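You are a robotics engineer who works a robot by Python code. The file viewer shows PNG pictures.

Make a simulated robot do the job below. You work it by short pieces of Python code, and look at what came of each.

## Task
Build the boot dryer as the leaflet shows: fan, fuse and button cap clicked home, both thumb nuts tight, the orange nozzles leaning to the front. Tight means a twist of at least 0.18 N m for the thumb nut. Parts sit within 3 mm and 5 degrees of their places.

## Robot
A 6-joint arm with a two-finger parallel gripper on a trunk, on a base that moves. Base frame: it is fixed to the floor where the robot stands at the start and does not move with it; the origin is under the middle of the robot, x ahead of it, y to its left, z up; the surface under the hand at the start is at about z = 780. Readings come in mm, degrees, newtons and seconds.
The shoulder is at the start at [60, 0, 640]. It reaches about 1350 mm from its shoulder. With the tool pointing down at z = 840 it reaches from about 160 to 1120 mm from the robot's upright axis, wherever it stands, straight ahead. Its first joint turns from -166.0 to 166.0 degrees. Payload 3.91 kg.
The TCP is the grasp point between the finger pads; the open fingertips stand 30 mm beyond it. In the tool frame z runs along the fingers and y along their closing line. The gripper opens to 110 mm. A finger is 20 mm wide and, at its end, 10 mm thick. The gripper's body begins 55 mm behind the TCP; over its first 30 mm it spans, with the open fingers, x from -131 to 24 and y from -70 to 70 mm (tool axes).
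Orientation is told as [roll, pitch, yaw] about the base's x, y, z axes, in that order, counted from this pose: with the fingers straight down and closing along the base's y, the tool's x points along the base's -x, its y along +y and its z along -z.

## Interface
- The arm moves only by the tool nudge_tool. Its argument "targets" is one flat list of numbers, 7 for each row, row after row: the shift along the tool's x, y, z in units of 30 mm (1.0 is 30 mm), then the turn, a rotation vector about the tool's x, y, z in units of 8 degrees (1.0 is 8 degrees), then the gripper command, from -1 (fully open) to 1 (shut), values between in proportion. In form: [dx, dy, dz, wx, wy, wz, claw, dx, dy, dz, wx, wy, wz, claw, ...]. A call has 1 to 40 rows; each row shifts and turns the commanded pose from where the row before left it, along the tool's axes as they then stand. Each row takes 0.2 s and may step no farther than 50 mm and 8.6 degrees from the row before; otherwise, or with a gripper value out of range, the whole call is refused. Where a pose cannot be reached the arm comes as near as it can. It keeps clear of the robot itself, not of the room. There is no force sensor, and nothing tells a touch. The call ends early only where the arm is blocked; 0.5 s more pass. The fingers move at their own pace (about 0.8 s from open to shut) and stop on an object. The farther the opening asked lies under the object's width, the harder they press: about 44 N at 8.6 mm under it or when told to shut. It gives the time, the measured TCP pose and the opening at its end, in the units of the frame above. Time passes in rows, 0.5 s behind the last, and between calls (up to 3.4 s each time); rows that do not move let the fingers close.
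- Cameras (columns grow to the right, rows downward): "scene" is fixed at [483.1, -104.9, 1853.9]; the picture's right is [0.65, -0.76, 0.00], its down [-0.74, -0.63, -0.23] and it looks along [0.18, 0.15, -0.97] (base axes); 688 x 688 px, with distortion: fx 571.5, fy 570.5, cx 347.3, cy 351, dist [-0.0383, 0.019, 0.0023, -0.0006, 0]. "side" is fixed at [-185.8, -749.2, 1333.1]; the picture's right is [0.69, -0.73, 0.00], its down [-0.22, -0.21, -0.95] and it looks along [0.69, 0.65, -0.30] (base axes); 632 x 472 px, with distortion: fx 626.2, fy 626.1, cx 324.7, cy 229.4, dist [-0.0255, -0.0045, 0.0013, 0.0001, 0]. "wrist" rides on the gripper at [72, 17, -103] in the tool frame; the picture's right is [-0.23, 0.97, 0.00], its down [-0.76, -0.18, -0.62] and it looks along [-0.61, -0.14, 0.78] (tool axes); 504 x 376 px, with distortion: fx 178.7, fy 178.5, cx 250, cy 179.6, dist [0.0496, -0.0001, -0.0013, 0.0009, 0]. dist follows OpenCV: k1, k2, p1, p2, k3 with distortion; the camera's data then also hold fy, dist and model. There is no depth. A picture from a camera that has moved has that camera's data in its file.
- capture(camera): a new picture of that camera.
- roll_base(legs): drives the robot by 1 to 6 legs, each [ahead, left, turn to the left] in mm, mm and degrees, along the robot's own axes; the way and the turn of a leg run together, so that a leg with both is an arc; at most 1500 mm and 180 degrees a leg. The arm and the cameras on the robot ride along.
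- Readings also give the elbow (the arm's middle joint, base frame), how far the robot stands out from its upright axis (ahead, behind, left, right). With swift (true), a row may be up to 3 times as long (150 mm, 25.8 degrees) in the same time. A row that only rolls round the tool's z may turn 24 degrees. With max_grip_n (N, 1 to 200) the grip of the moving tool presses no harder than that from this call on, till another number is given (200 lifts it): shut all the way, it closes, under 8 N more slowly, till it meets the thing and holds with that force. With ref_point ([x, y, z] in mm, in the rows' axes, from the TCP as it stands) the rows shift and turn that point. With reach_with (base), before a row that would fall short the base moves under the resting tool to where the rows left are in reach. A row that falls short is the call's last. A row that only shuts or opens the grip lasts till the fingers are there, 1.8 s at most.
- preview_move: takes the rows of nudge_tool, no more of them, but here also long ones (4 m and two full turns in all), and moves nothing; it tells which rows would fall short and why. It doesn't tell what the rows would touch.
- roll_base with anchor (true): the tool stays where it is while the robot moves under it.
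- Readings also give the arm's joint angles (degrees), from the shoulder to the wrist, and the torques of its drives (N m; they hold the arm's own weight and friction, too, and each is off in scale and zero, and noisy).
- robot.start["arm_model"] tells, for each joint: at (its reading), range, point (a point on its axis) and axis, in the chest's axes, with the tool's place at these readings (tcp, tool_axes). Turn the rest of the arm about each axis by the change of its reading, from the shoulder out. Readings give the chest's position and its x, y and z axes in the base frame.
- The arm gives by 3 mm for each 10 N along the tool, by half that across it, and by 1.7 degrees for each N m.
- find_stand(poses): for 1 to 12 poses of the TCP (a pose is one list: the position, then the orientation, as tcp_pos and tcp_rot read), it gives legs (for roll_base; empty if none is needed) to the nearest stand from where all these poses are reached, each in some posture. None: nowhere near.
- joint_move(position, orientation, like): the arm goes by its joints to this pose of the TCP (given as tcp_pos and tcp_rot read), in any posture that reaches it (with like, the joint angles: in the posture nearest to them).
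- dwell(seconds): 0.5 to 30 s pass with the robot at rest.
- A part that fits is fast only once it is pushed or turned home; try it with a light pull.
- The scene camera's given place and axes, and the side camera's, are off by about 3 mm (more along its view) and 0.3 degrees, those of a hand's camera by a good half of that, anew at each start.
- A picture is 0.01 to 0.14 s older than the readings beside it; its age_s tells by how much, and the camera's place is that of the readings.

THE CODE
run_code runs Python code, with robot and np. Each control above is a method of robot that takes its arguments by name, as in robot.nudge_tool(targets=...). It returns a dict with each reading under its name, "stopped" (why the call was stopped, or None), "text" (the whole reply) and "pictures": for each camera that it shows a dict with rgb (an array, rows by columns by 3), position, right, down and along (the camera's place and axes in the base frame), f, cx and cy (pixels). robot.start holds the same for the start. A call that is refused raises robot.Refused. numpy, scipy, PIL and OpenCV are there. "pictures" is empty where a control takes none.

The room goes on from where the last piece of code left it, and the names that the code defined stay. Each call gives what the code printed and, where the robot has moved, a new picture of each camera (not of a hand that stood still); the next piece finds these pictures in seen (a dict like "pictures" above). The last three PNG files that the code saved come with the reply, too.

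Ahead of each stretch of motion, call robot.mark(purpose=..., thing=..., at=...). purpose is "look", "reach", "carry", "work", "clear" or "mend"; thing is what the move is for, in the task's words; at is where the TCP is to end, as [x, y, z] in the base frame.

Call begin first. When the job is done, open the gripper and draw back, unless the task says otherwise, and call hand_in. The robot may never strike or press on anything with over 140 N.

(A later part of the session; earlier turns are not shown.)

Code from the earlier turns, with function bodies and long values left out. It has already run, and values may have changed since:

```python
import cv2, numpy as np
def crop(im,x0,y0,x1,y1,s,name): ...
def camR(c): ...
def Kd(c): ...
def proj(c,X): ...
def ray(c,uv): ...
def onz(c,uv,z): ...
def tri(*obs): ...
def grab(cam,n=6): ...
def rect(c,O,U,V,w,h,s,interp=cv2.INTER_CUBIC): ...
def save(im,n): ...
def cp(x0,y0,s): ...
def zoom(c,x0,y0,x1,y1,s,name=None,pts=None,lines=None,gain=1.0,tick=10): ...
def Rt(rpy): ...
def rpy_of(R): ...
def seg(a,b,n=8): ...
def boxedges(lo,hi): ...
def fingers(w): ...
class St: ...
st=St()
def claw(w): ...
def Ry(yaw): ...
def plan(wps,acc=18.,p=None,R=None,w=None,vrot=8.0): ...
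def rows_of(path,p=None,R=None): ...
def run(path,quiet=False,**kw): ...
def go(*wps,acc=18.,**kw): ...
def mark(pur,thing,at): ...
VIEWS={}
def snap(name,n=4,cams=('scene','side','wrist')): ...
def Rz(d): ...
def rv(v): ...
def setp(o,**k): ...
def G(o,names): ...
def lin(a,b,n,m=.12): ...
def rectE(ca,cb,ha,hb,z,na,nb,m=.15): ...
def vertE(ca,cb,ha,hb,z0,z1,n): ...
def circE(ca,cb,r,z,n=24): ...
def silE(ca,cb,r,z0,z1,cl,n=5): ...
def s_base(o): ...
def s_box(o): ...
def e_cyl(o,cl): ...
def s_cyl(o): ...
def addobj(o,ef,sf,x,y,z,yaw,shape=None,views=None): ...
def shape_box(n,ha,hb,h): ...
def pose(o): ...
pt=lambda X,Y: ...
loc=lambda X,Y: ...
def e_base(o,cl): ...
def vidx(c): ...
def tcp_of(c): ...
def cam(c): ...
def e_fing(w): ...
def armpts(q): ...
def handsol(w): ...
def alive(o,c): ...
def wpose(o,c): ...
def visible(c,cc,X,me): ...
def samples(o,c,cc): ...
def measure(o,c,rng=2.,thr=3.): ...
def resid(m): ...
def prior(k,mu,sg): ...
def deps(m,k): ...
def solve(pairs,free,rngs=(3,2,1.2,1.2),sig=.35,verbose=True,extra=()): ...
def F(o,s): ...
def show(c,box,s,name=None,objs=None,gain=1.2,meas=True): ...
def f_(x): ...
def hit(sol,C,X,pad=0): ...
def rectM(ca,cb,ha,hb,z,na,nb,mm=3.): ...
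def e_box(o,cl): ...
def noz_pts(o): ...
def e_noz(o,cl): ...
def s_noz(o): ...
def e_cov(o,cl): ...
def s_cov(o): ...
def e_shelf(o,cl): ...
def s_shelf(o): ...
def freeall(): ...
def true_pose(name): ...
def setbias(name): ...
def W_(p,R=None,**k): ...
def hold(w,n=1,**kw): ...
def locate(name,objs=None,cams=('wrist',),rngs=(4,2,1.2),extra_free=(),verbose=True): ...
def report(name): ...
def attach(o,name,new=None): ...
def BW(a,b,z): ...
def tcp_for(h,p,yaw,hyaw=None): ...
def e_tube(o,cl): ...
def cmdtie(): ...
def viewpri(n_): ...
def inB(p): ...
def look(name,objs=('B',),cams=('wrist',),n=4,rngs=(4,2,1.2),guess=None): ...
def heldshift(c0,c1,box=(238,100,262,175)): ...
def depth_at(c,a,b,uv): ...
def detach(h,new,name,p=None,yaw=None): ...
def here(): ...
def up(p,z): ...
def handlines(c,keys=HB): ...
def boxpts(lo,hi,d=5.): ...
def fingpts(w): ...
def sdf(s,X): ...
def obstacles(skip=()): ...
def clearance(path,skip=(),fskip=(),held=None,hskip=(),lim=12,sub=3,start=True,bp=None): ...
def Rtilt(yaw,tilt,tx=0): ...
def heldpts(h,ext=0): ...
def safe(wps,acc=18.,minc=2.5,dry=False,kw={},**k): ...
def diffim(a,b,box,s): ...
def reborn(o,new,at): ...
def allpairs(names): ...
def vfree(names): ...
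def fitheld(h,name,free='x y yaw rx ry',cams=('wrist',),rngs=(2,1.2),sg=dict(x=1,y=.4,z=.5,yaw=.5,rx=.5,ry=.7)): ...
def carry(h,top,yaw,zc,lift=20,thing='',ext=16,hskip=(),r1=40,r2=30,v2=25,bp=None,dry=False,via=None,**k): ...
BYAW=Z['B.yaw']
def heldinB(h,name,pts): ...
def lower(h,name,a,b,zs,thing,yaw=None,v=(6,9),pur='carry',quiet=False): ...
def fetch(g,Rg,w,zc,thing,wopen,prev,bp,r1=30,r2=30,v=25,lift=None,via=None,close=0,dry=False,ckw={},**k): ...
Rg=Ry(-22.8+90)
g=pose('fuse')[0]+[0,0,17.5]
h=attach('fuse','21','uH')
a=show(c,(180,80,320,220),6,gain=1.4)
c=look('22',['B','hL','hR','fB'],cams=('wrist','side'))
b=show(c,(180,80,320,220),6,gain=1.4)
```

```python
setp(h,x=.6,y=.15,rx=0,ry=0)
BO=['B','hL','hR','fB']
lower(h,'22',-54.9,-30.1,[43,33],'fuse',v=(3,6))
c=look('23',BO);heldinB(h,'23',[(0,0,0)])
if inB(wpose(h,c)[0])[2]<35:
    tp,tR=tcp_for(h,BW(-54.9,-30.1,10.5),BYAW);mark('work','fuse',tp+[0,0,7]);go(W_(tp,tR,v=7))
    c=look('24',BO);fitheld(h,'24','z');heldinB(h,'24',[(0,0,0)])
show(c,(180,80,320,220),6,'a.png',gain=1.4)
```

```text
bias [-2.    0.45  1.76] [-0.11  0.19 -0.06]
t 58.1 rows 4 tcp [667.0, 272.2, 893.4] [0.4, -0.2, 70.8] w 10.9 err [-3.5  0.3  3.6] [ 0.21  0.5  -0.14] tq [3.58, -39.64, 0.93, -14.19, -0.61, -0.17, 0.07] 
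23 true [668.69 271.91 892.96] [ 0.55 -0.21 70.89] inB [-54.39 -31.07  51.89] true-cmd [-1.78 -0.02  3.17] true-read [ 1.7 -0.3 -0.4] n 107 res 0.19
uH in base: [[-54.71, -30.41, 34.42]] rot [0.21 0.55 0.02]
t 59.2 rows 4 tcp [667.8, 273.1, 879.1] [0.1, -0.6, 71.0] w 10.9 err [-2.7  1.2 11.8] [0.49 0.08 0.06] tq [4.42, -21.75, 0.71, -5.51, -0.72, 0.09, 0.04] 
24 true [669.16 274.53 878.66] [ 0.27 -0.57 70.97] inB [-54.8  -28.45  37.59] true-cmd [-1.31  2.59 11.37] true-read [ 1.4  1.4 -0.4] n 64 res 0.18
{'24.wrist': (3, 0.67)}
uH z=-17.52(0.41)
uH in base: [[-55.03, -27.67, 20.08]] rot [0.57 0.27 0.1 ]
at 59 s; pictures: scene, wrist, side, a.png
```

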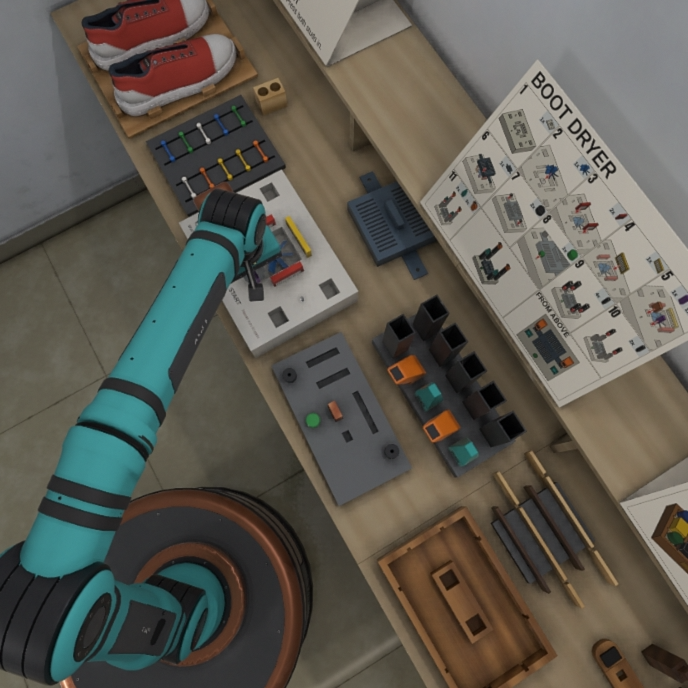

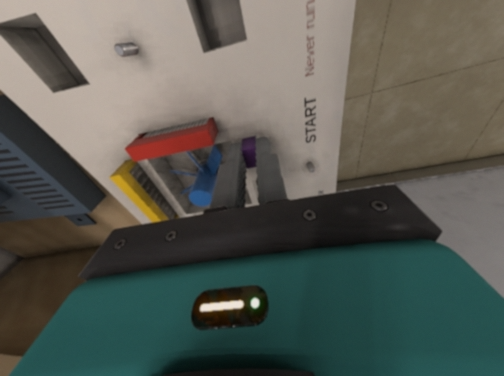

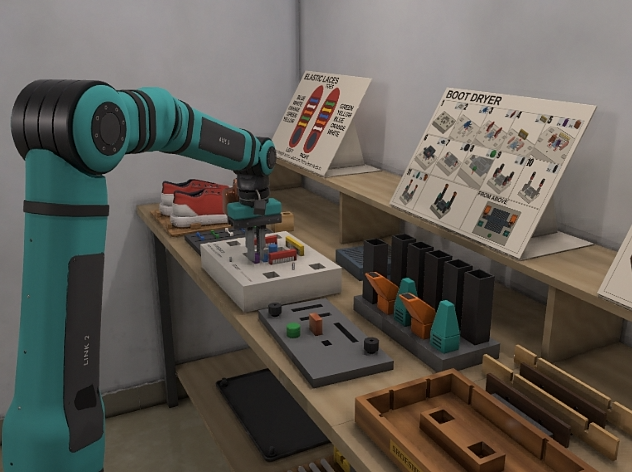

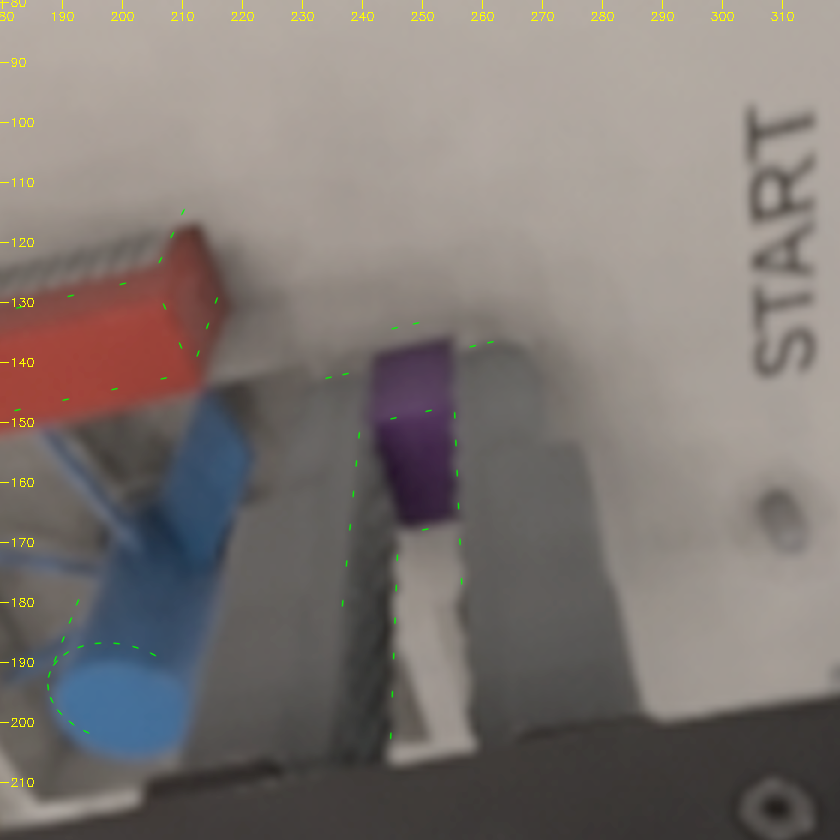

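```python
def relook(name,objs,rngs=(3,1.8,1.2)):
    c=VIEWS[name+'.wrist'];tcp_of(c);g=c['position']-c['R']@[73.6,17.6,-104.3];cm=c['pc']+st.bp;best=None
    mix=np.array([cm[0],cm[1],(g[2]+c['p'][2])/2])
    for q in(mix,g,(g+c['p'])/2,c['p']):
        d=q-c['p'];setp('v'+name,x=d[0],y=d[1],z=d[2],rx=0,ry=0,rz=0)
        try:locate(name,list(objs),rngs=rngs,verbose=False)
        except Exception as e:continue
        r=np.concatenate([resid(m) for m in solve.Ms]);sc_=np.exp(-.5*(r/.35)**2).sum()
        if best is None or sc_>best[0]:best=(sc_,G('v'+name,'x y z rx ry rz'),r)
    setp('v'+name,**dict(zip('x y z rx ry rz'.split(),best[1])));p,R=tcp_of(c);r=best[2]
    print(name,'true',p.round(2),rpy_of(R).round(2),'inB',inB(p).round(2),'true-cmd',(p-c['pc']).round(2),'true-read',(p-c['p']).round(1),'n',len(r),'res %.2f'%(np.median(abs(r))*1.48))
    return c
def look(name,objs=('B',),cams=('wrist',),n=4):
    snap(name,n=n,cams=cams);viewpri(name);return relook(name,objs)
setp('fanB',**dict(zip('xyz',BW(0,0,21.8))));BO=['B','hL','hR','fB','fanB']
c=relook('24',BO);heldinB(h,'24',[(0,0,0)]);ztop=inB(wpose(h,c)[0])[2]
tp,tR=tcp_for(h,BW(-54.9,-30.1,ztop+2.6),BYAW);mark('work','fuse',tp);go(W_(tp,tR,v=5))
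c=look('25',BO);heldinB(h,'25',[(0,0,0)])
show(c,(100,20,350,220),5,'a.png',gain=1.4)
```

```text
24 true [668.23 271.8  878.67] [ 0.27 -0.49 70.93] inB [-54.79 -31.33  37.61] true-cmd [-2.24 -0.13 11.39] true-read [ 0.4 -1.3 -0.4] n 113 res 0.23
uH in base: [[-55.02, -30.58, 20.1]] rot [0.49 0.27 0.05]
t 60.0 rows 3 tcp [668.2, 273.1, 879.4] [0.4, -0.5, 71.0] w 10.9 err [-2.3  1.2 -0.1] [0.5  0.4  0.07] tq [5.58, -45.09, -0.09, -16.85, -0.83, -0.04, -0.01] 
25 true [668.59 271.78 878.85] [ 0.58 -0.36 70.93] inB [-54.45 -31.23  37.79] true-cmd [-1.88 -0.16 -0.66] true-read [ 0.4 -1.3 -0.5] n 112 res 0.20
uH in base: [[-54.77, -30.52, 20.28]] rot [0.36 0.58 0.06]
at 60 s; pictures: scene, wrist, side, a.png
```

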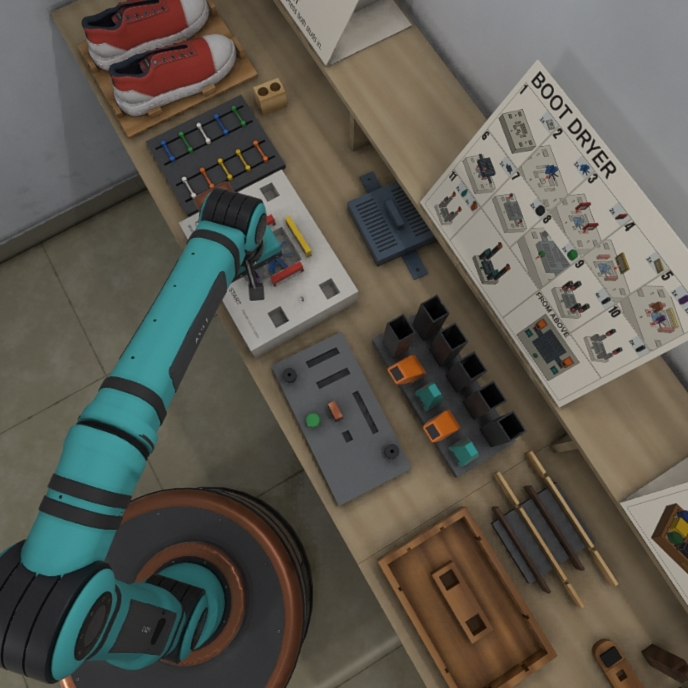

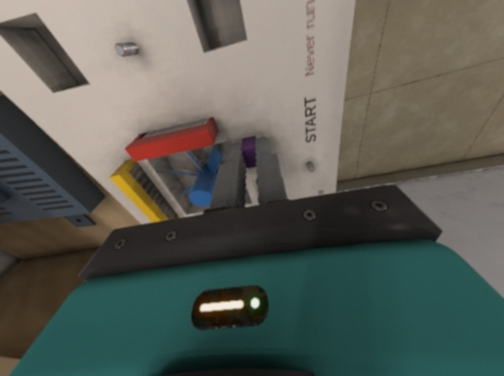

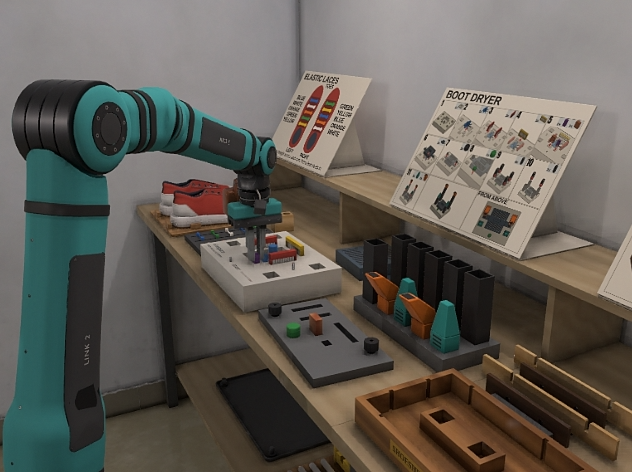

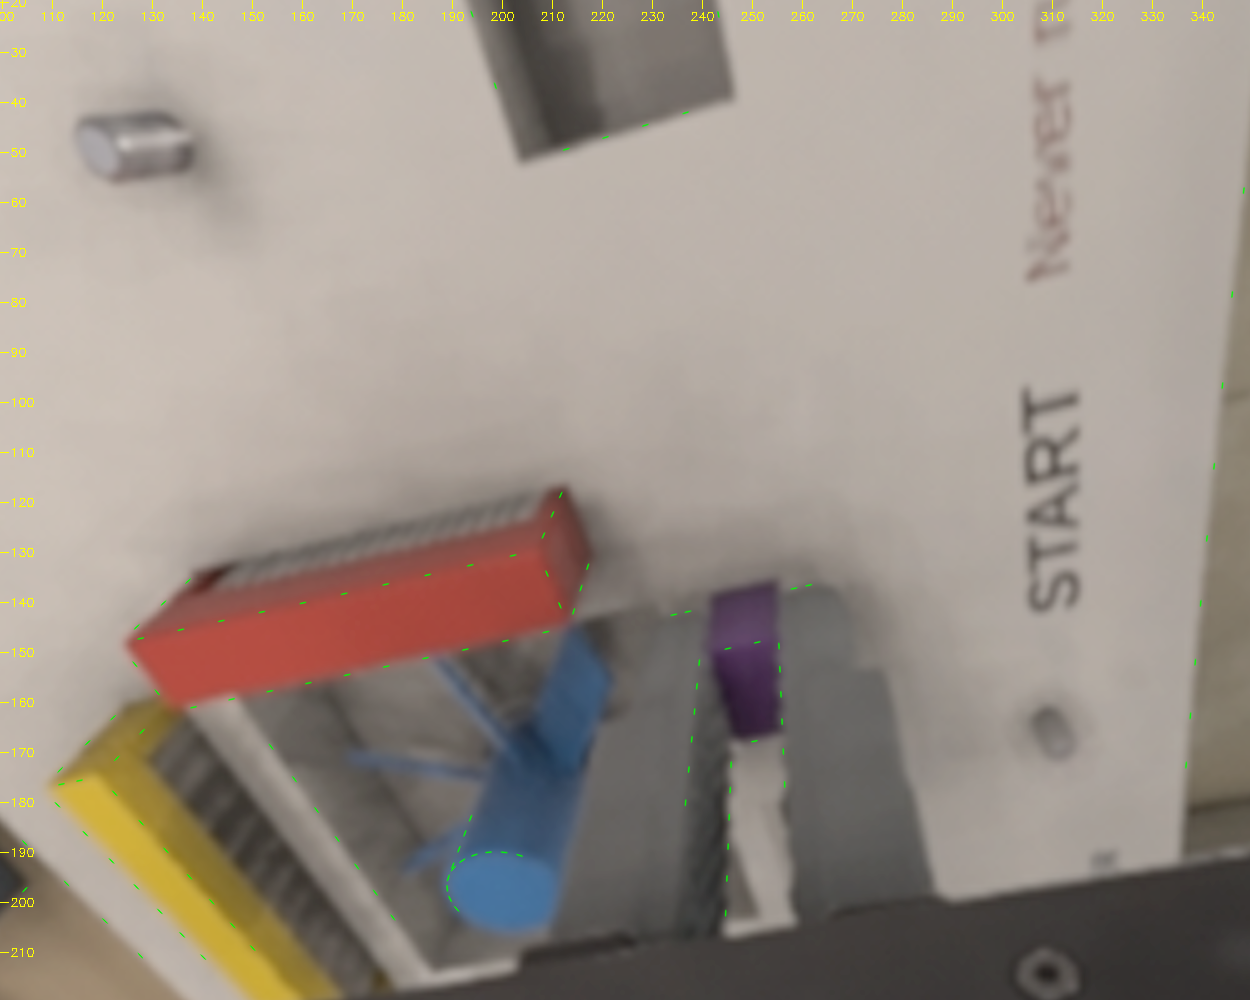

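```python
def ring(c,ca,cb,ha,hb,z): return proj(cam(c),[BW(ca+s*ha,cb+t*hb,z) for s,t in[(-1,-1),(-1,1),(1,1),(1,-1),(-1,-1)]])
ims=[]
for n_ in('3','5','13','18','20'):
    c=VIEWS[n_+'.wrist'];u=proj(cam(c),BW(-54.9,-30,-5))[0];x0,y0=int(u[0]-25),int(u[1]-25)
    ims.append(np.vstack([zoom(c,x0,y0,x0+50,y0+50,7,gain=1.5),zoom(c,x0,y0,x0+50,y0+50,7,gain=1.5,lines=[ring(c,-54.9,-30,6.34,9.31,z) for z in(0,-20)])]))
save(np.hstack(ims),'a.png')
def hring(c,h,ha,hb,z):
    p,R=wpose(h,c);return proj(cam(c),[p+R@[s*ha,t*hb,z] for s,t in[(-1,-1),(-1,1),(1,1),(1,-1),(-1,-1)]])
c=VIEWS['22.side'];a=zoom(c,240,235,270,268,22,gain=1.5,lines=[hring(c,'uH',5.8,8.8,z) for z in(0,-40)]);a2=zoom(c,240,235,270,268,22,gain=1.5)
c=VIEWS['22.wrist'];b=zoom(c,235,118,265,151,22,gain=1.2,lines=[hring(c,'uH',5.8,8.8,z) for z in(0,-38)]);save(np.hstack([a2,a,b]),'b.png')
```

```text
at 60 s; pictures: a.png, b.png
```

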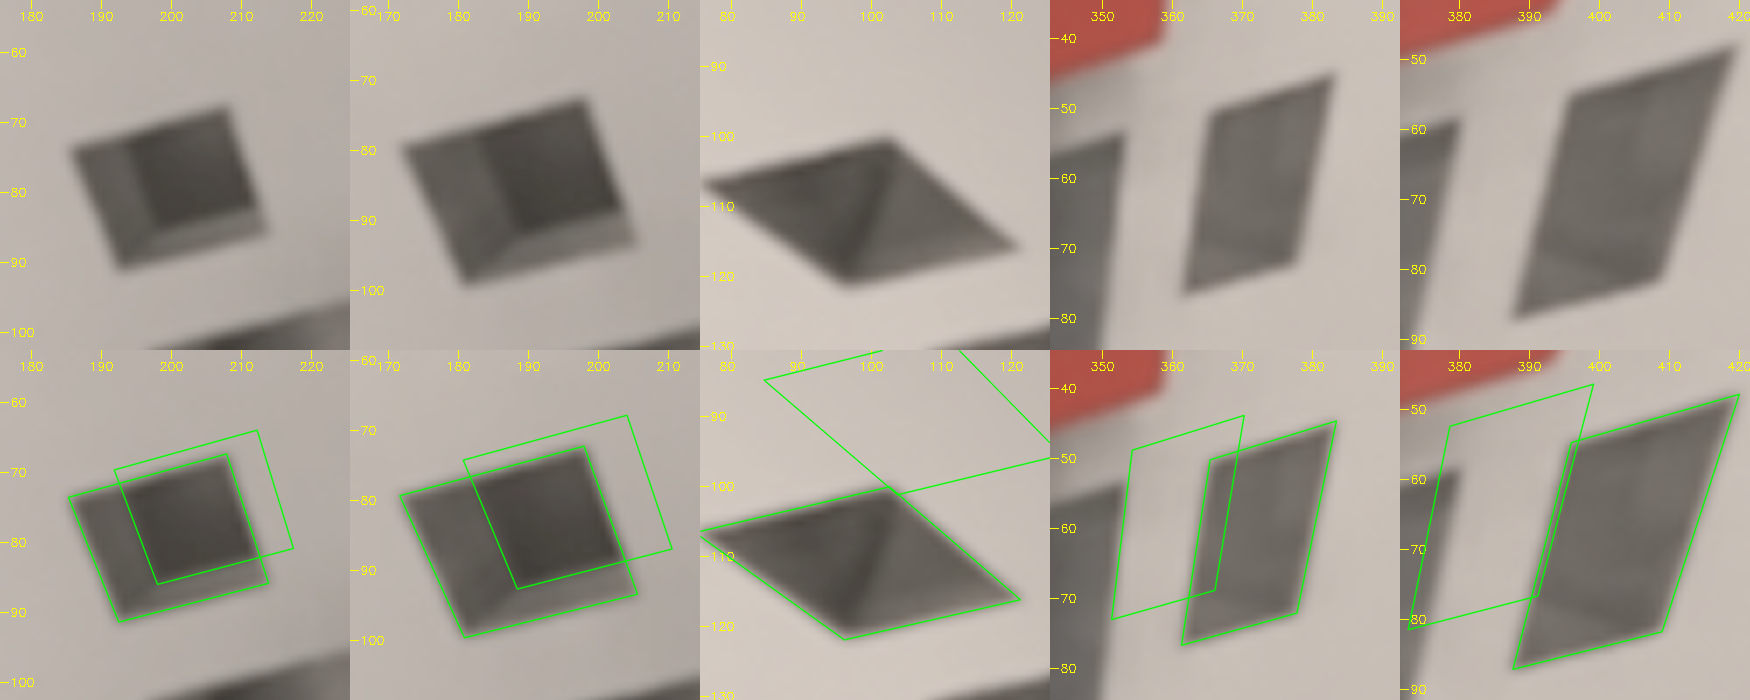

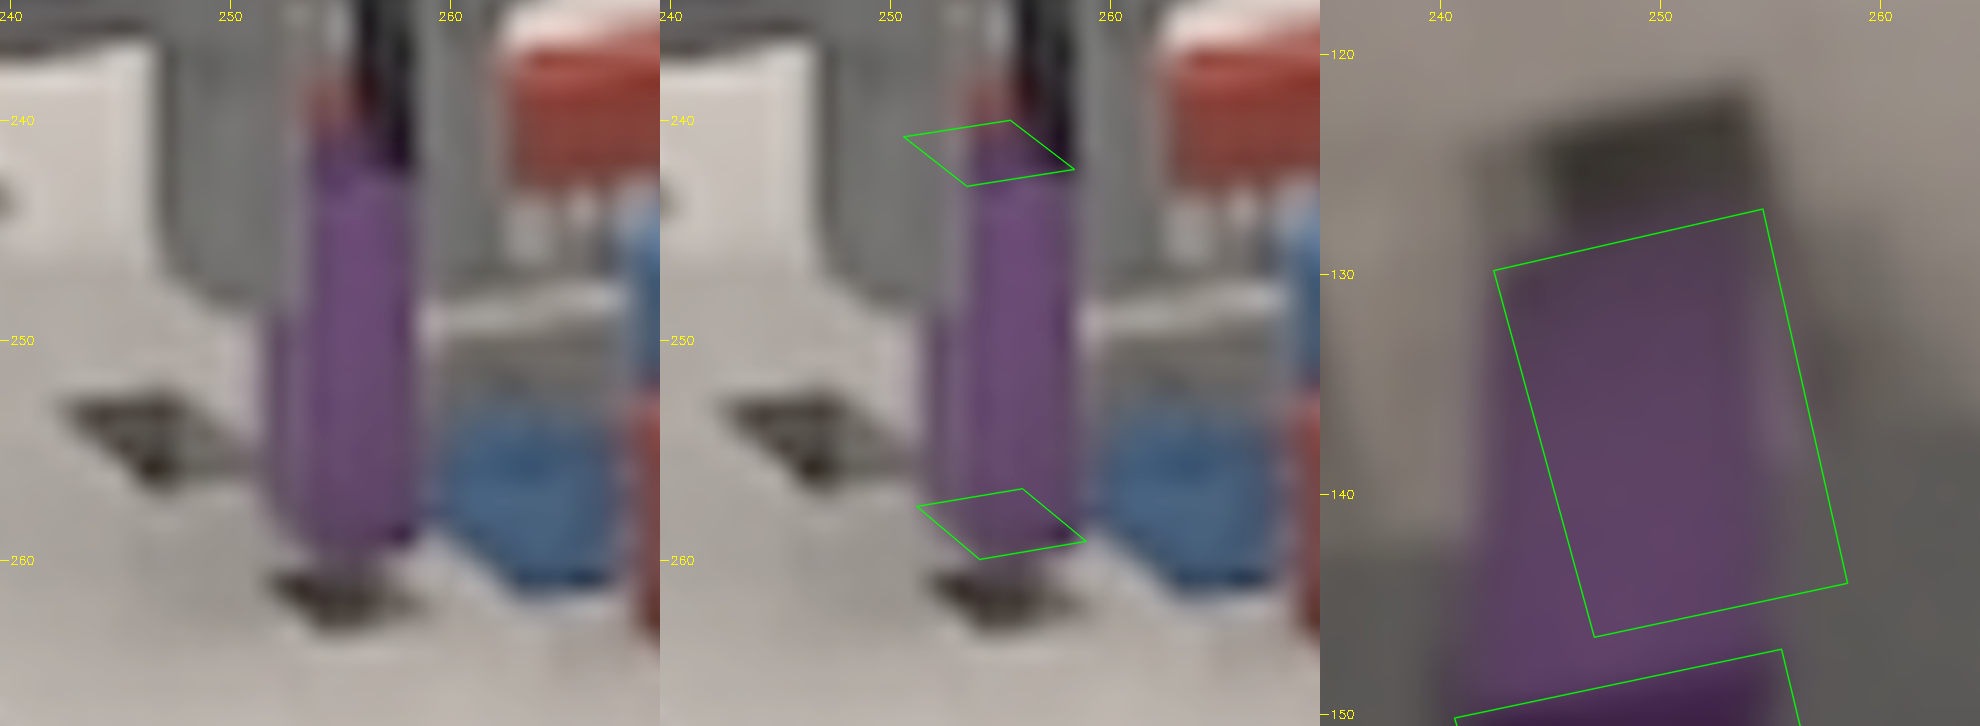

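```python
tp,tR=tcp_for(h,BW(-54.9,-29.2,ztop+3.4),BYAW);mark('work','fuse',tp);go(W_(tp,tR,v=5))
c=look('26',BO);heldinB(h,'26',[(0,0,0)])
```

```text
t 60.5 rows 1 tcp [668.0, 273.2, 879.5] [0.1, -0.2, 70.9] w 10.9 err [-2.8  0.4 -0.8] [ 0.12  0.21 -0.04] tq [3.71, -45.34, -0.11, -17.2, -0.47, -0.01, 0.13] 
26 true [668.46 271.94 878.99] [ 0.39 -0.29 70.89] inB [-54.62 -31.12  37.92] true-cmd [-2.31 -0.84 -1.33] true-read [ 0.5 -1.3 -0.5] n 112 res 0.20
uH in base: [[-54.89, -30.43, 20.41]] rot [0.29 0.39 0.01]
at 61 s; pictures: scene, wrist, side
```

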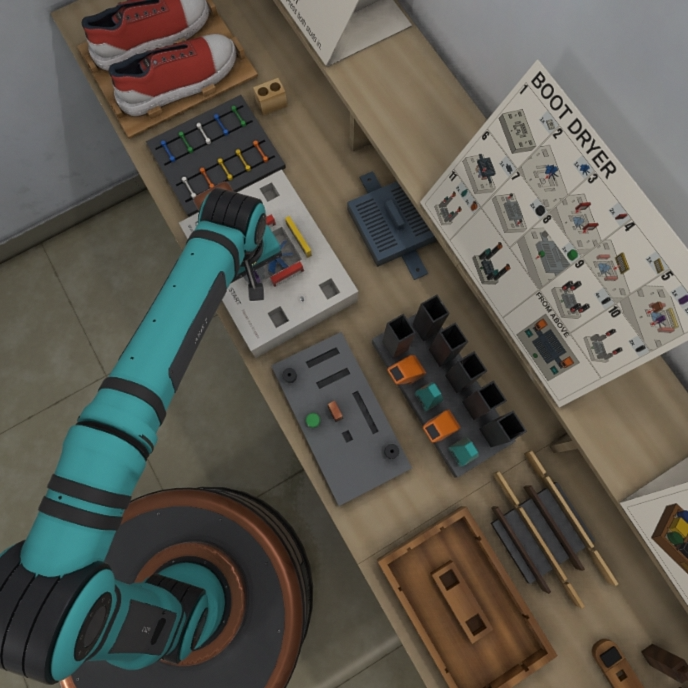

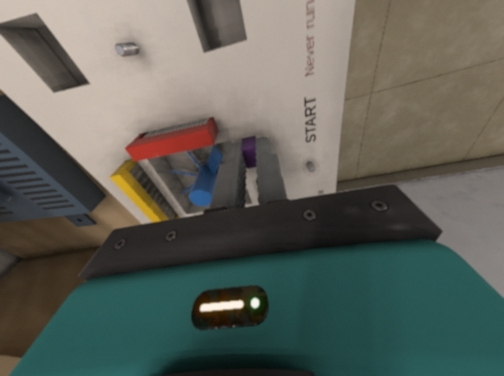

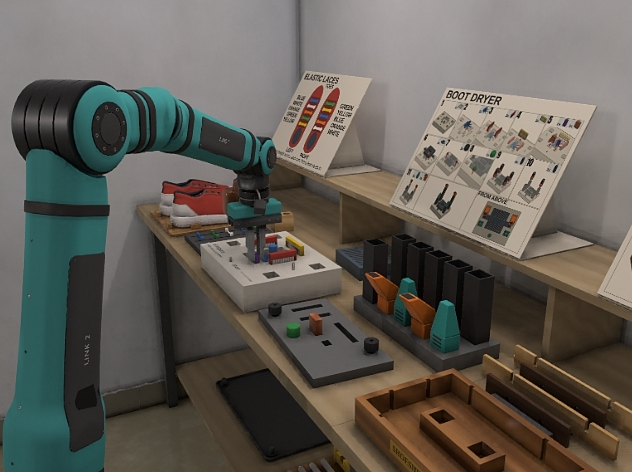

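```python
save(np.hstack([zoom(VIEWS[n_+'.wrist'],236,128,264,172,18,gain=1.5) for n_ in('24','25','26')]),'c.png')
detach('uH','uB','26',p=BW(-54.9,-30,20.1),yaw=BYAW);BO=BO+['uB']
st.bR=rv((-.1,.1,-.05))
Rg=Ry(-22.85+90);g=pose('brown')[0]+[0,0,17]
fetch(g,Rg,30,915,'brown block',26,'fuse',(-1.6,-.9,2.3))
c=look('27',['T1','cap','nA','nB','T2','o2','g2','B'])
h=attach('brown','27','bH');fitheld(h,'27','x y ry')
a=show(c,(180,80,320,220),6,gain=1.4)
setp(h,yaw=-90,rx=0,ry=0);BB=np.array([-2.1,.0,1.8])
carry(h,BW(-55,24,51),BYAW,935,thing='brown block',hskip=('T1','table'),ext=12)
c=look('28',BO,cams=('wrist','side'));fitheld(h,'28','x y rx ry');heldinB(h,'28',[(0,0,0),(0,0,-40)])
b=show(c,(180,80,320,220),6,gain=1.4);save(np.hstack([a,b]),'a.png');show(VIEWS['28.side'],(220,215,300,285),13,'b.png')
```

```text
clear {('fing', 'hR'): (5.7, 1), ('fing', 'uB'): (6.2, 0), ('fing', 'cap'): (6.5, 11), ('fing', 'brown'): (8.1, 11)} 12
t 64.7 rows 12 tcp [577.2, -0.9, 844.8] [0.1, -0.3, 67.4] w 29.5 err [-1.8  1.   1.6] [0.22 0.08 0.2 ] tq [0.64, -22.6, 0.02, -15.51, 0.14, -0.28, 0.13] 
t 65.2 rows 1 tcp [576.8, -0.8, 844.8] [0.1, -0.3, 67.4] w 12.7 err [-2.2  1.1  1.6] [0.22 0.08 0.2 ] tq [1.25, -23.77, 0.27, -13.7, 0.31, -0.1, 0.0] 
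27 true [576.85  -2.15 844.94] [ 0.13 -0.18 67.1 ] inB [ -51.38 -320.1     3.88] true-cmd [-2.18 -0.24  1.71] true-read [ 0.  -1.4  0.1] n 81 res 0.48
bH in hand [ -0.43  -0.83 -16.4 ] -89.61 [-0.18 -0.13 -0.  ]
{'27.wrist': (10, 0.56)}
bH x=-0.87(0.26) y=-0.08(0.21) ry=0.14(0.65)
clear {('held', 'B'): (8.0, 12)}
t 68.5 rows 13 tcp [685.8, 326.5, 907.3] [-0.2, 0.1, 71.0] w 12.7 err [-2.7  1.5  0.6] [-0.26 -0.06  0.07] tq [0.75, -44.56, 0.45, -15.46, 0.07, -0.13, 0.28] 
28 true [686.33 324.68 907.83] [-1.600e-01  6.000e-02  7.076e+01] inB [-55.01  24.56  66.76] true-cmd [-2.13 -0.32  1.16] true-read [ 0.5 -1.8  0.5] n 187 res 0.33
{'28.wrist': (9, 0.62)}
bH x=-0.65(0.53) y=0.20(0.19) rx=0.05(0.49) ry=0.42(0.57)
bH in base: [[-55.17, 23.89, 50.36], [-55.35, 23.89, 10.36]] rot [-0.    0.26 -0.12]
at 68 s; pictures: scene, wrist, side, c.png, a.png, b.png
```

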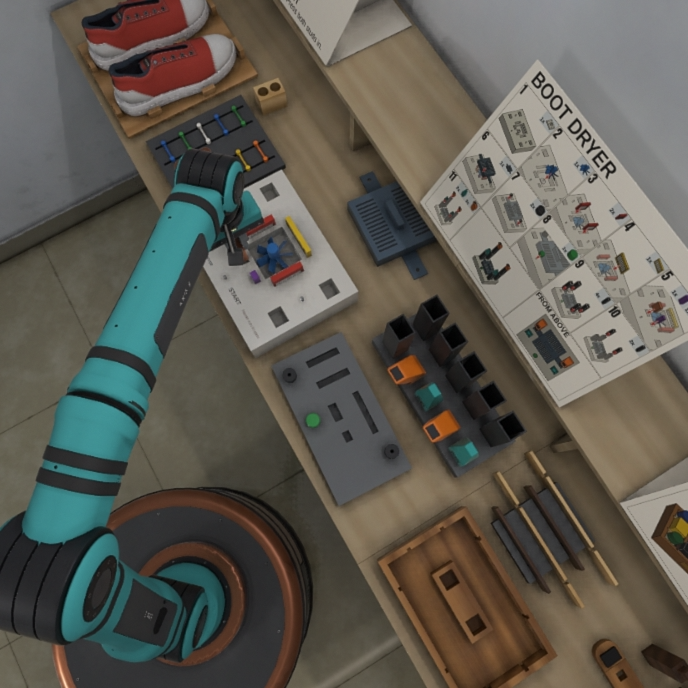

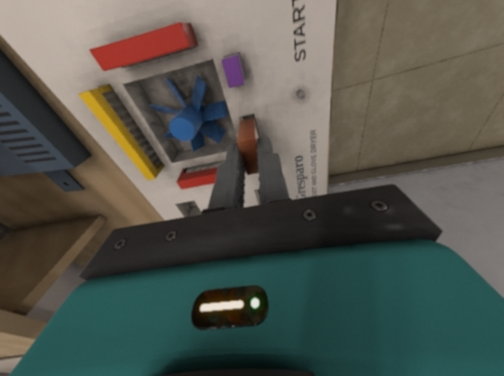

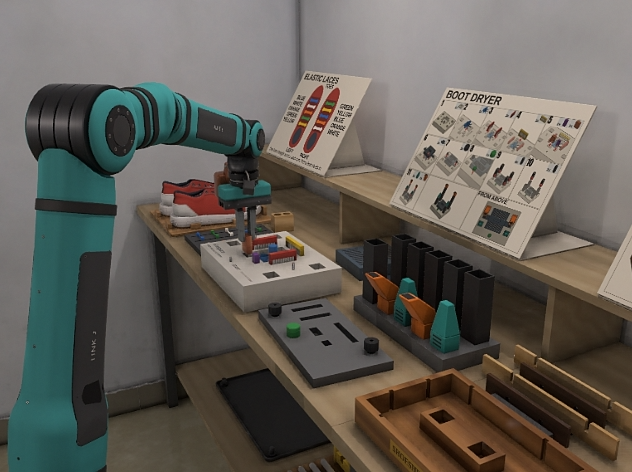

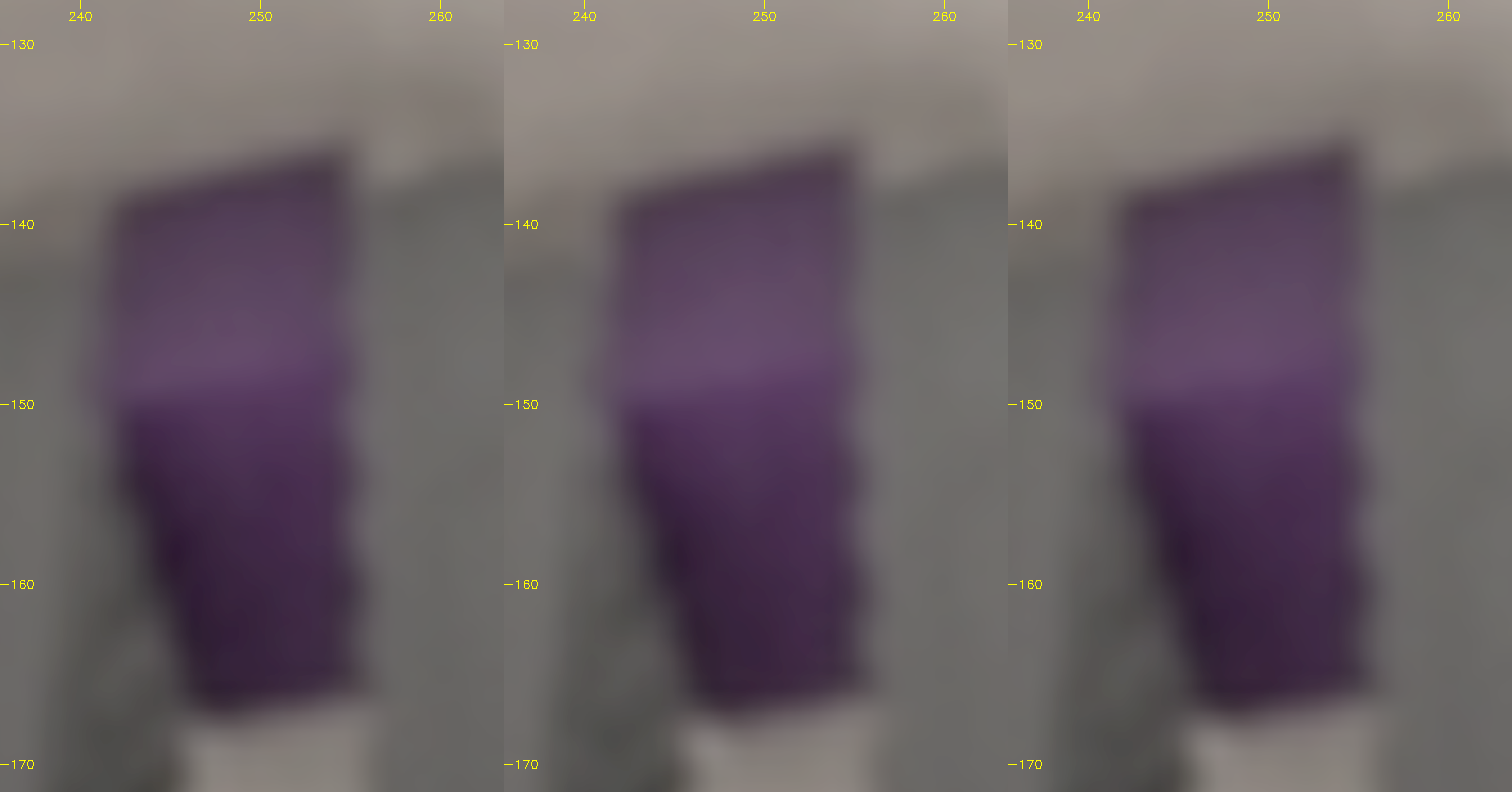

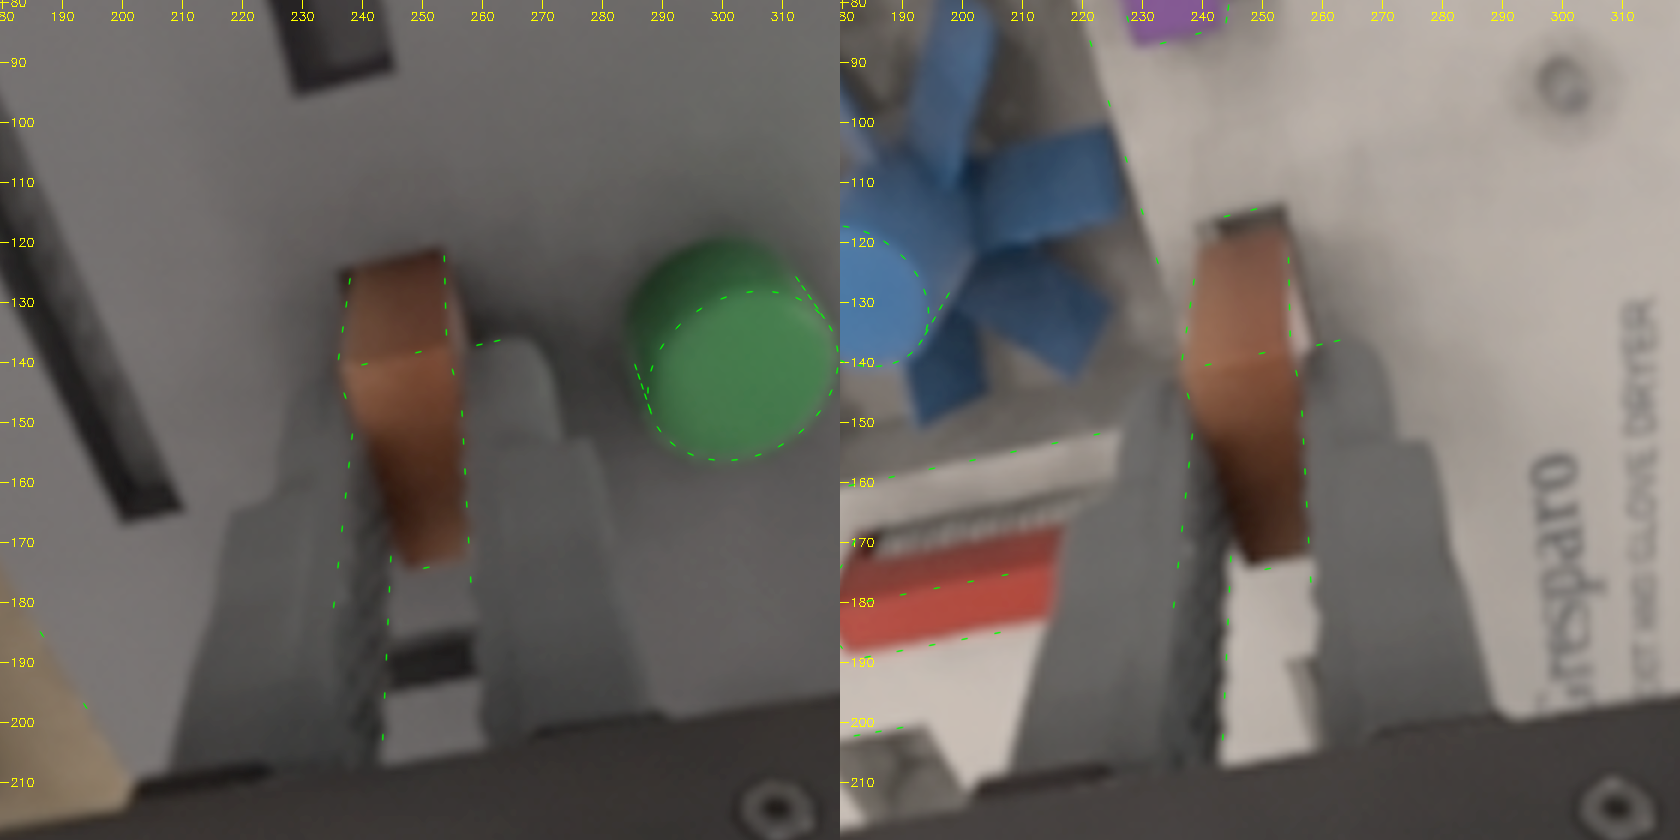

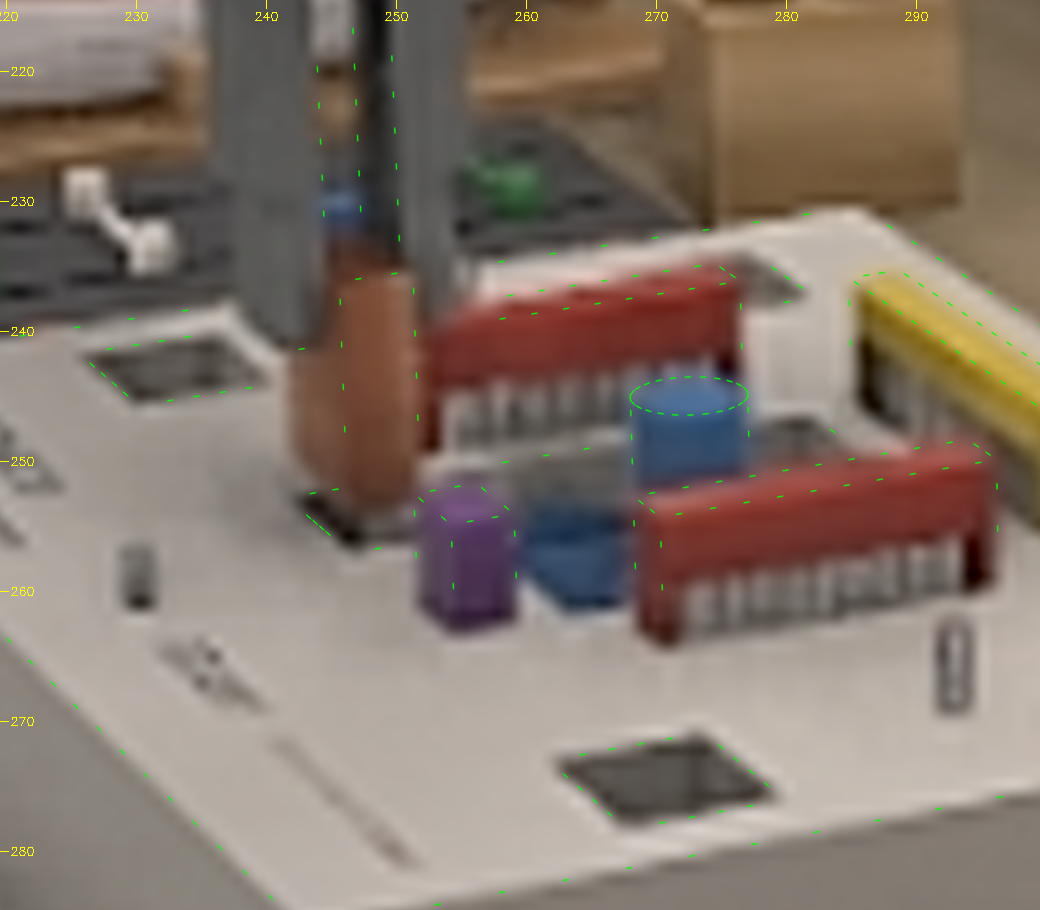

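```python
setp(h,x=-.7,y=.15,rx=0,ry=0)
lower(h,'28',-54.9,24,[44,36,18.5],'brown block',v=(6,6,10))
c=look('29',BO);heldinB(h,'29',[(0,0,0)])
show(c,(100,20,350,220),5,'a.png',gain=1.4)
```

```text
bias [-2.13 -0.32  1.16] [-0.21 -0.03 -0.17]
t 69.7 rows 5 tcp [686.4, 326.2, 880.6] [0.2, -0.2, 71.2] w 12.7 err [-2.4  1.2  5.8] [0.05 0.09 0.15] tq [0.36, -35.83, -0.68, -11.34, 0.21, -0.31, 0.15] 
29 true [686.7  324.39 880.23] [ 0.29 -0.16 71.23] inB [-54.57  24.41  39.17] true-cmd [-2.06 -0.65  5.43] true-read [ 0.3 -1.8 -0.4] n 169 res 0.39
bH in base: [[-54.8, 23.75, 22.77]] rot [0.16 0.29 0.35]
at 70 s; pictures: scene, wrist, side, a.png
```

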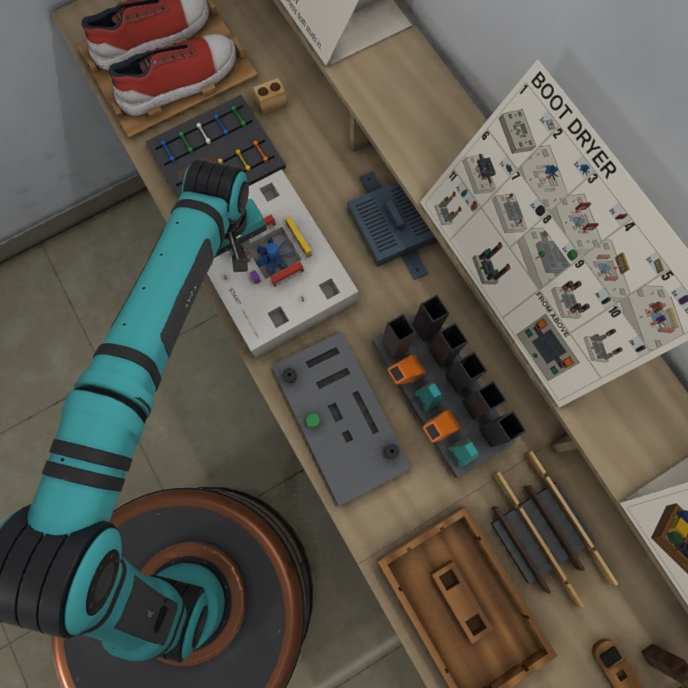

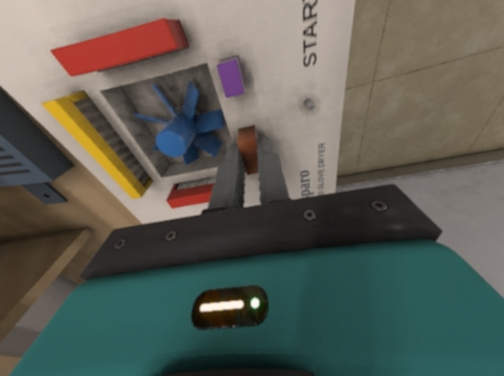

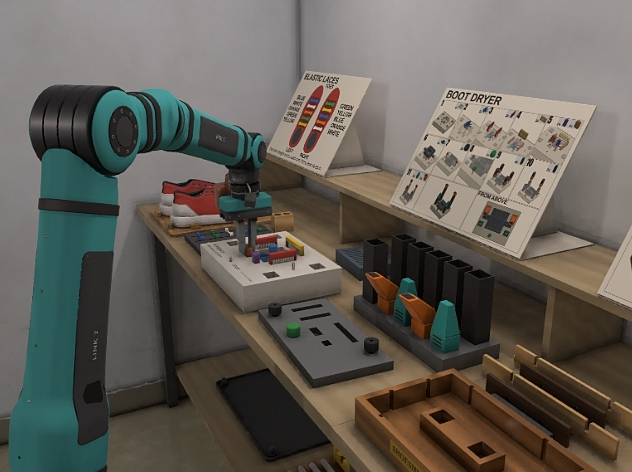

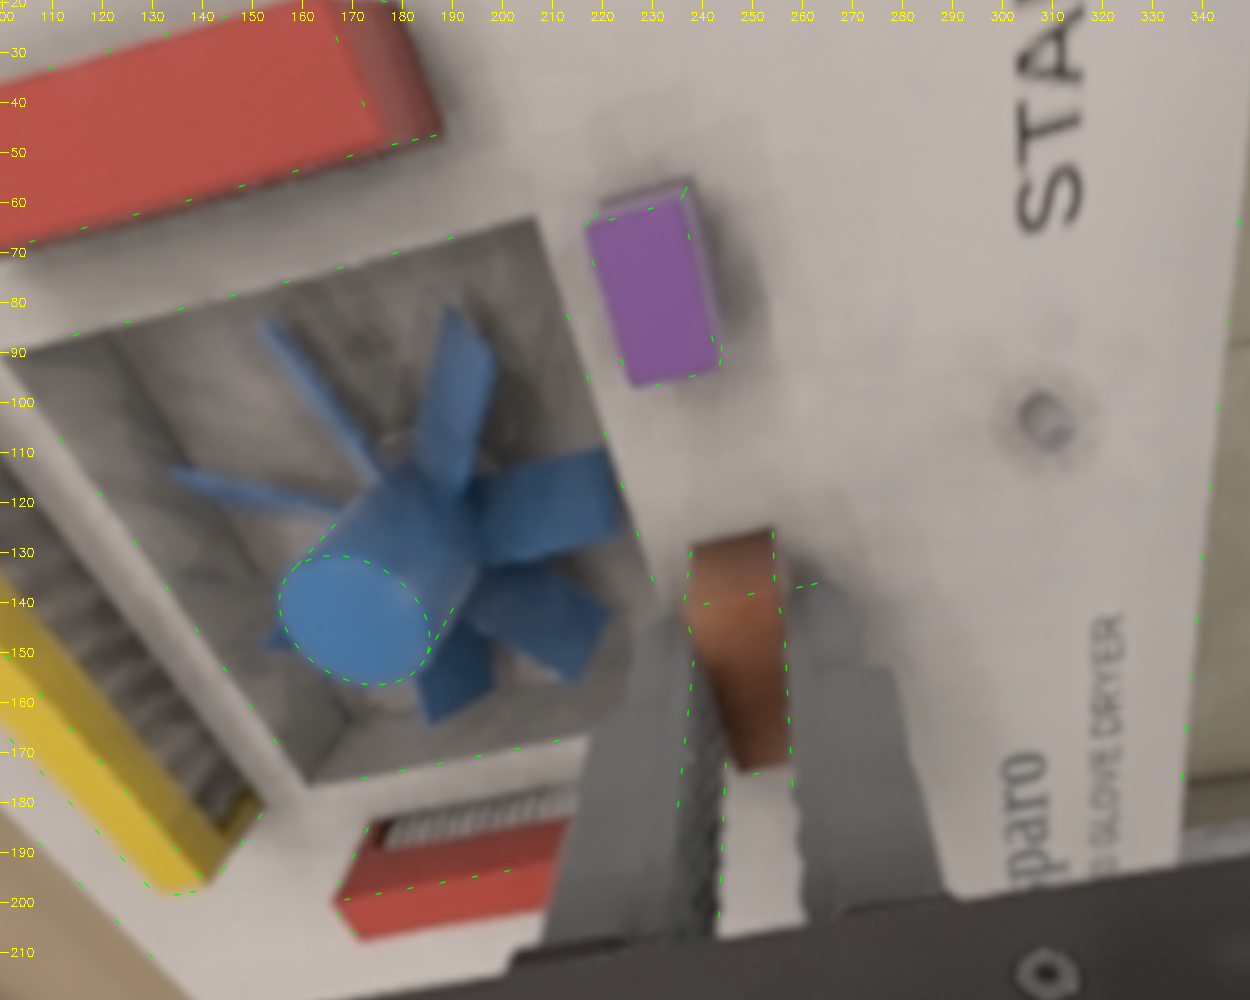

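```python
detach('bH','bB','29',p=BW(-54.9,24,22.3),yaw=BYAW);BO=BO+['bB']
setp('stud',r=3,h=17);setp('pin',r=3,h=11)
addobj('sL',e_cyl,s_cyl,*BW(0,112,17),0,'stud');addobj('sR',e_cyl,s_cyl,*BW(0,-112,17),0,'stud');addobj('pin',e_cyl,s_cyl,*BW(-104,0,11),0,'pin')
def tile(items,name,cols=6):
    ims=[]
    for n_,X,r,s in items:
        c=VIEWS[n_];u=proj(cam(c),X)[0];x0,y0=int(u[0]-r),int(u[1]-r);z=show(c,(x0,y0,x0+2*r,y0+2*r),s,gain=1.2);cv2.putText(z,n_,(30,40),0,.6,(255,0,255),1);ims.append(z)
    while len(ims)%cols:ims.append(ims[0]*0)
    save(np.vstack([np.hstack(ims[i:i+cols]) for i in range(0,len(ims),cols)]),name)
tile([(n_+'.wrist',BW(0,112,8),19,8) for n_ in('3','5','10','13','15')]+[(n_+'.wrist',BW(0,-112,8),19,8) for n_ in('3','7','9','15','22','25')]+[(n_+'.wrist',BW(-104,0,6),19,8) for n_ in('18','20','22','25','28','29')],'a.png')
show(VIEWS['18.wrist'],(0,0,240,240),6,'b.png',gain=1.5)
```

```text
at 70 s; pictures: a.png, b.png
```

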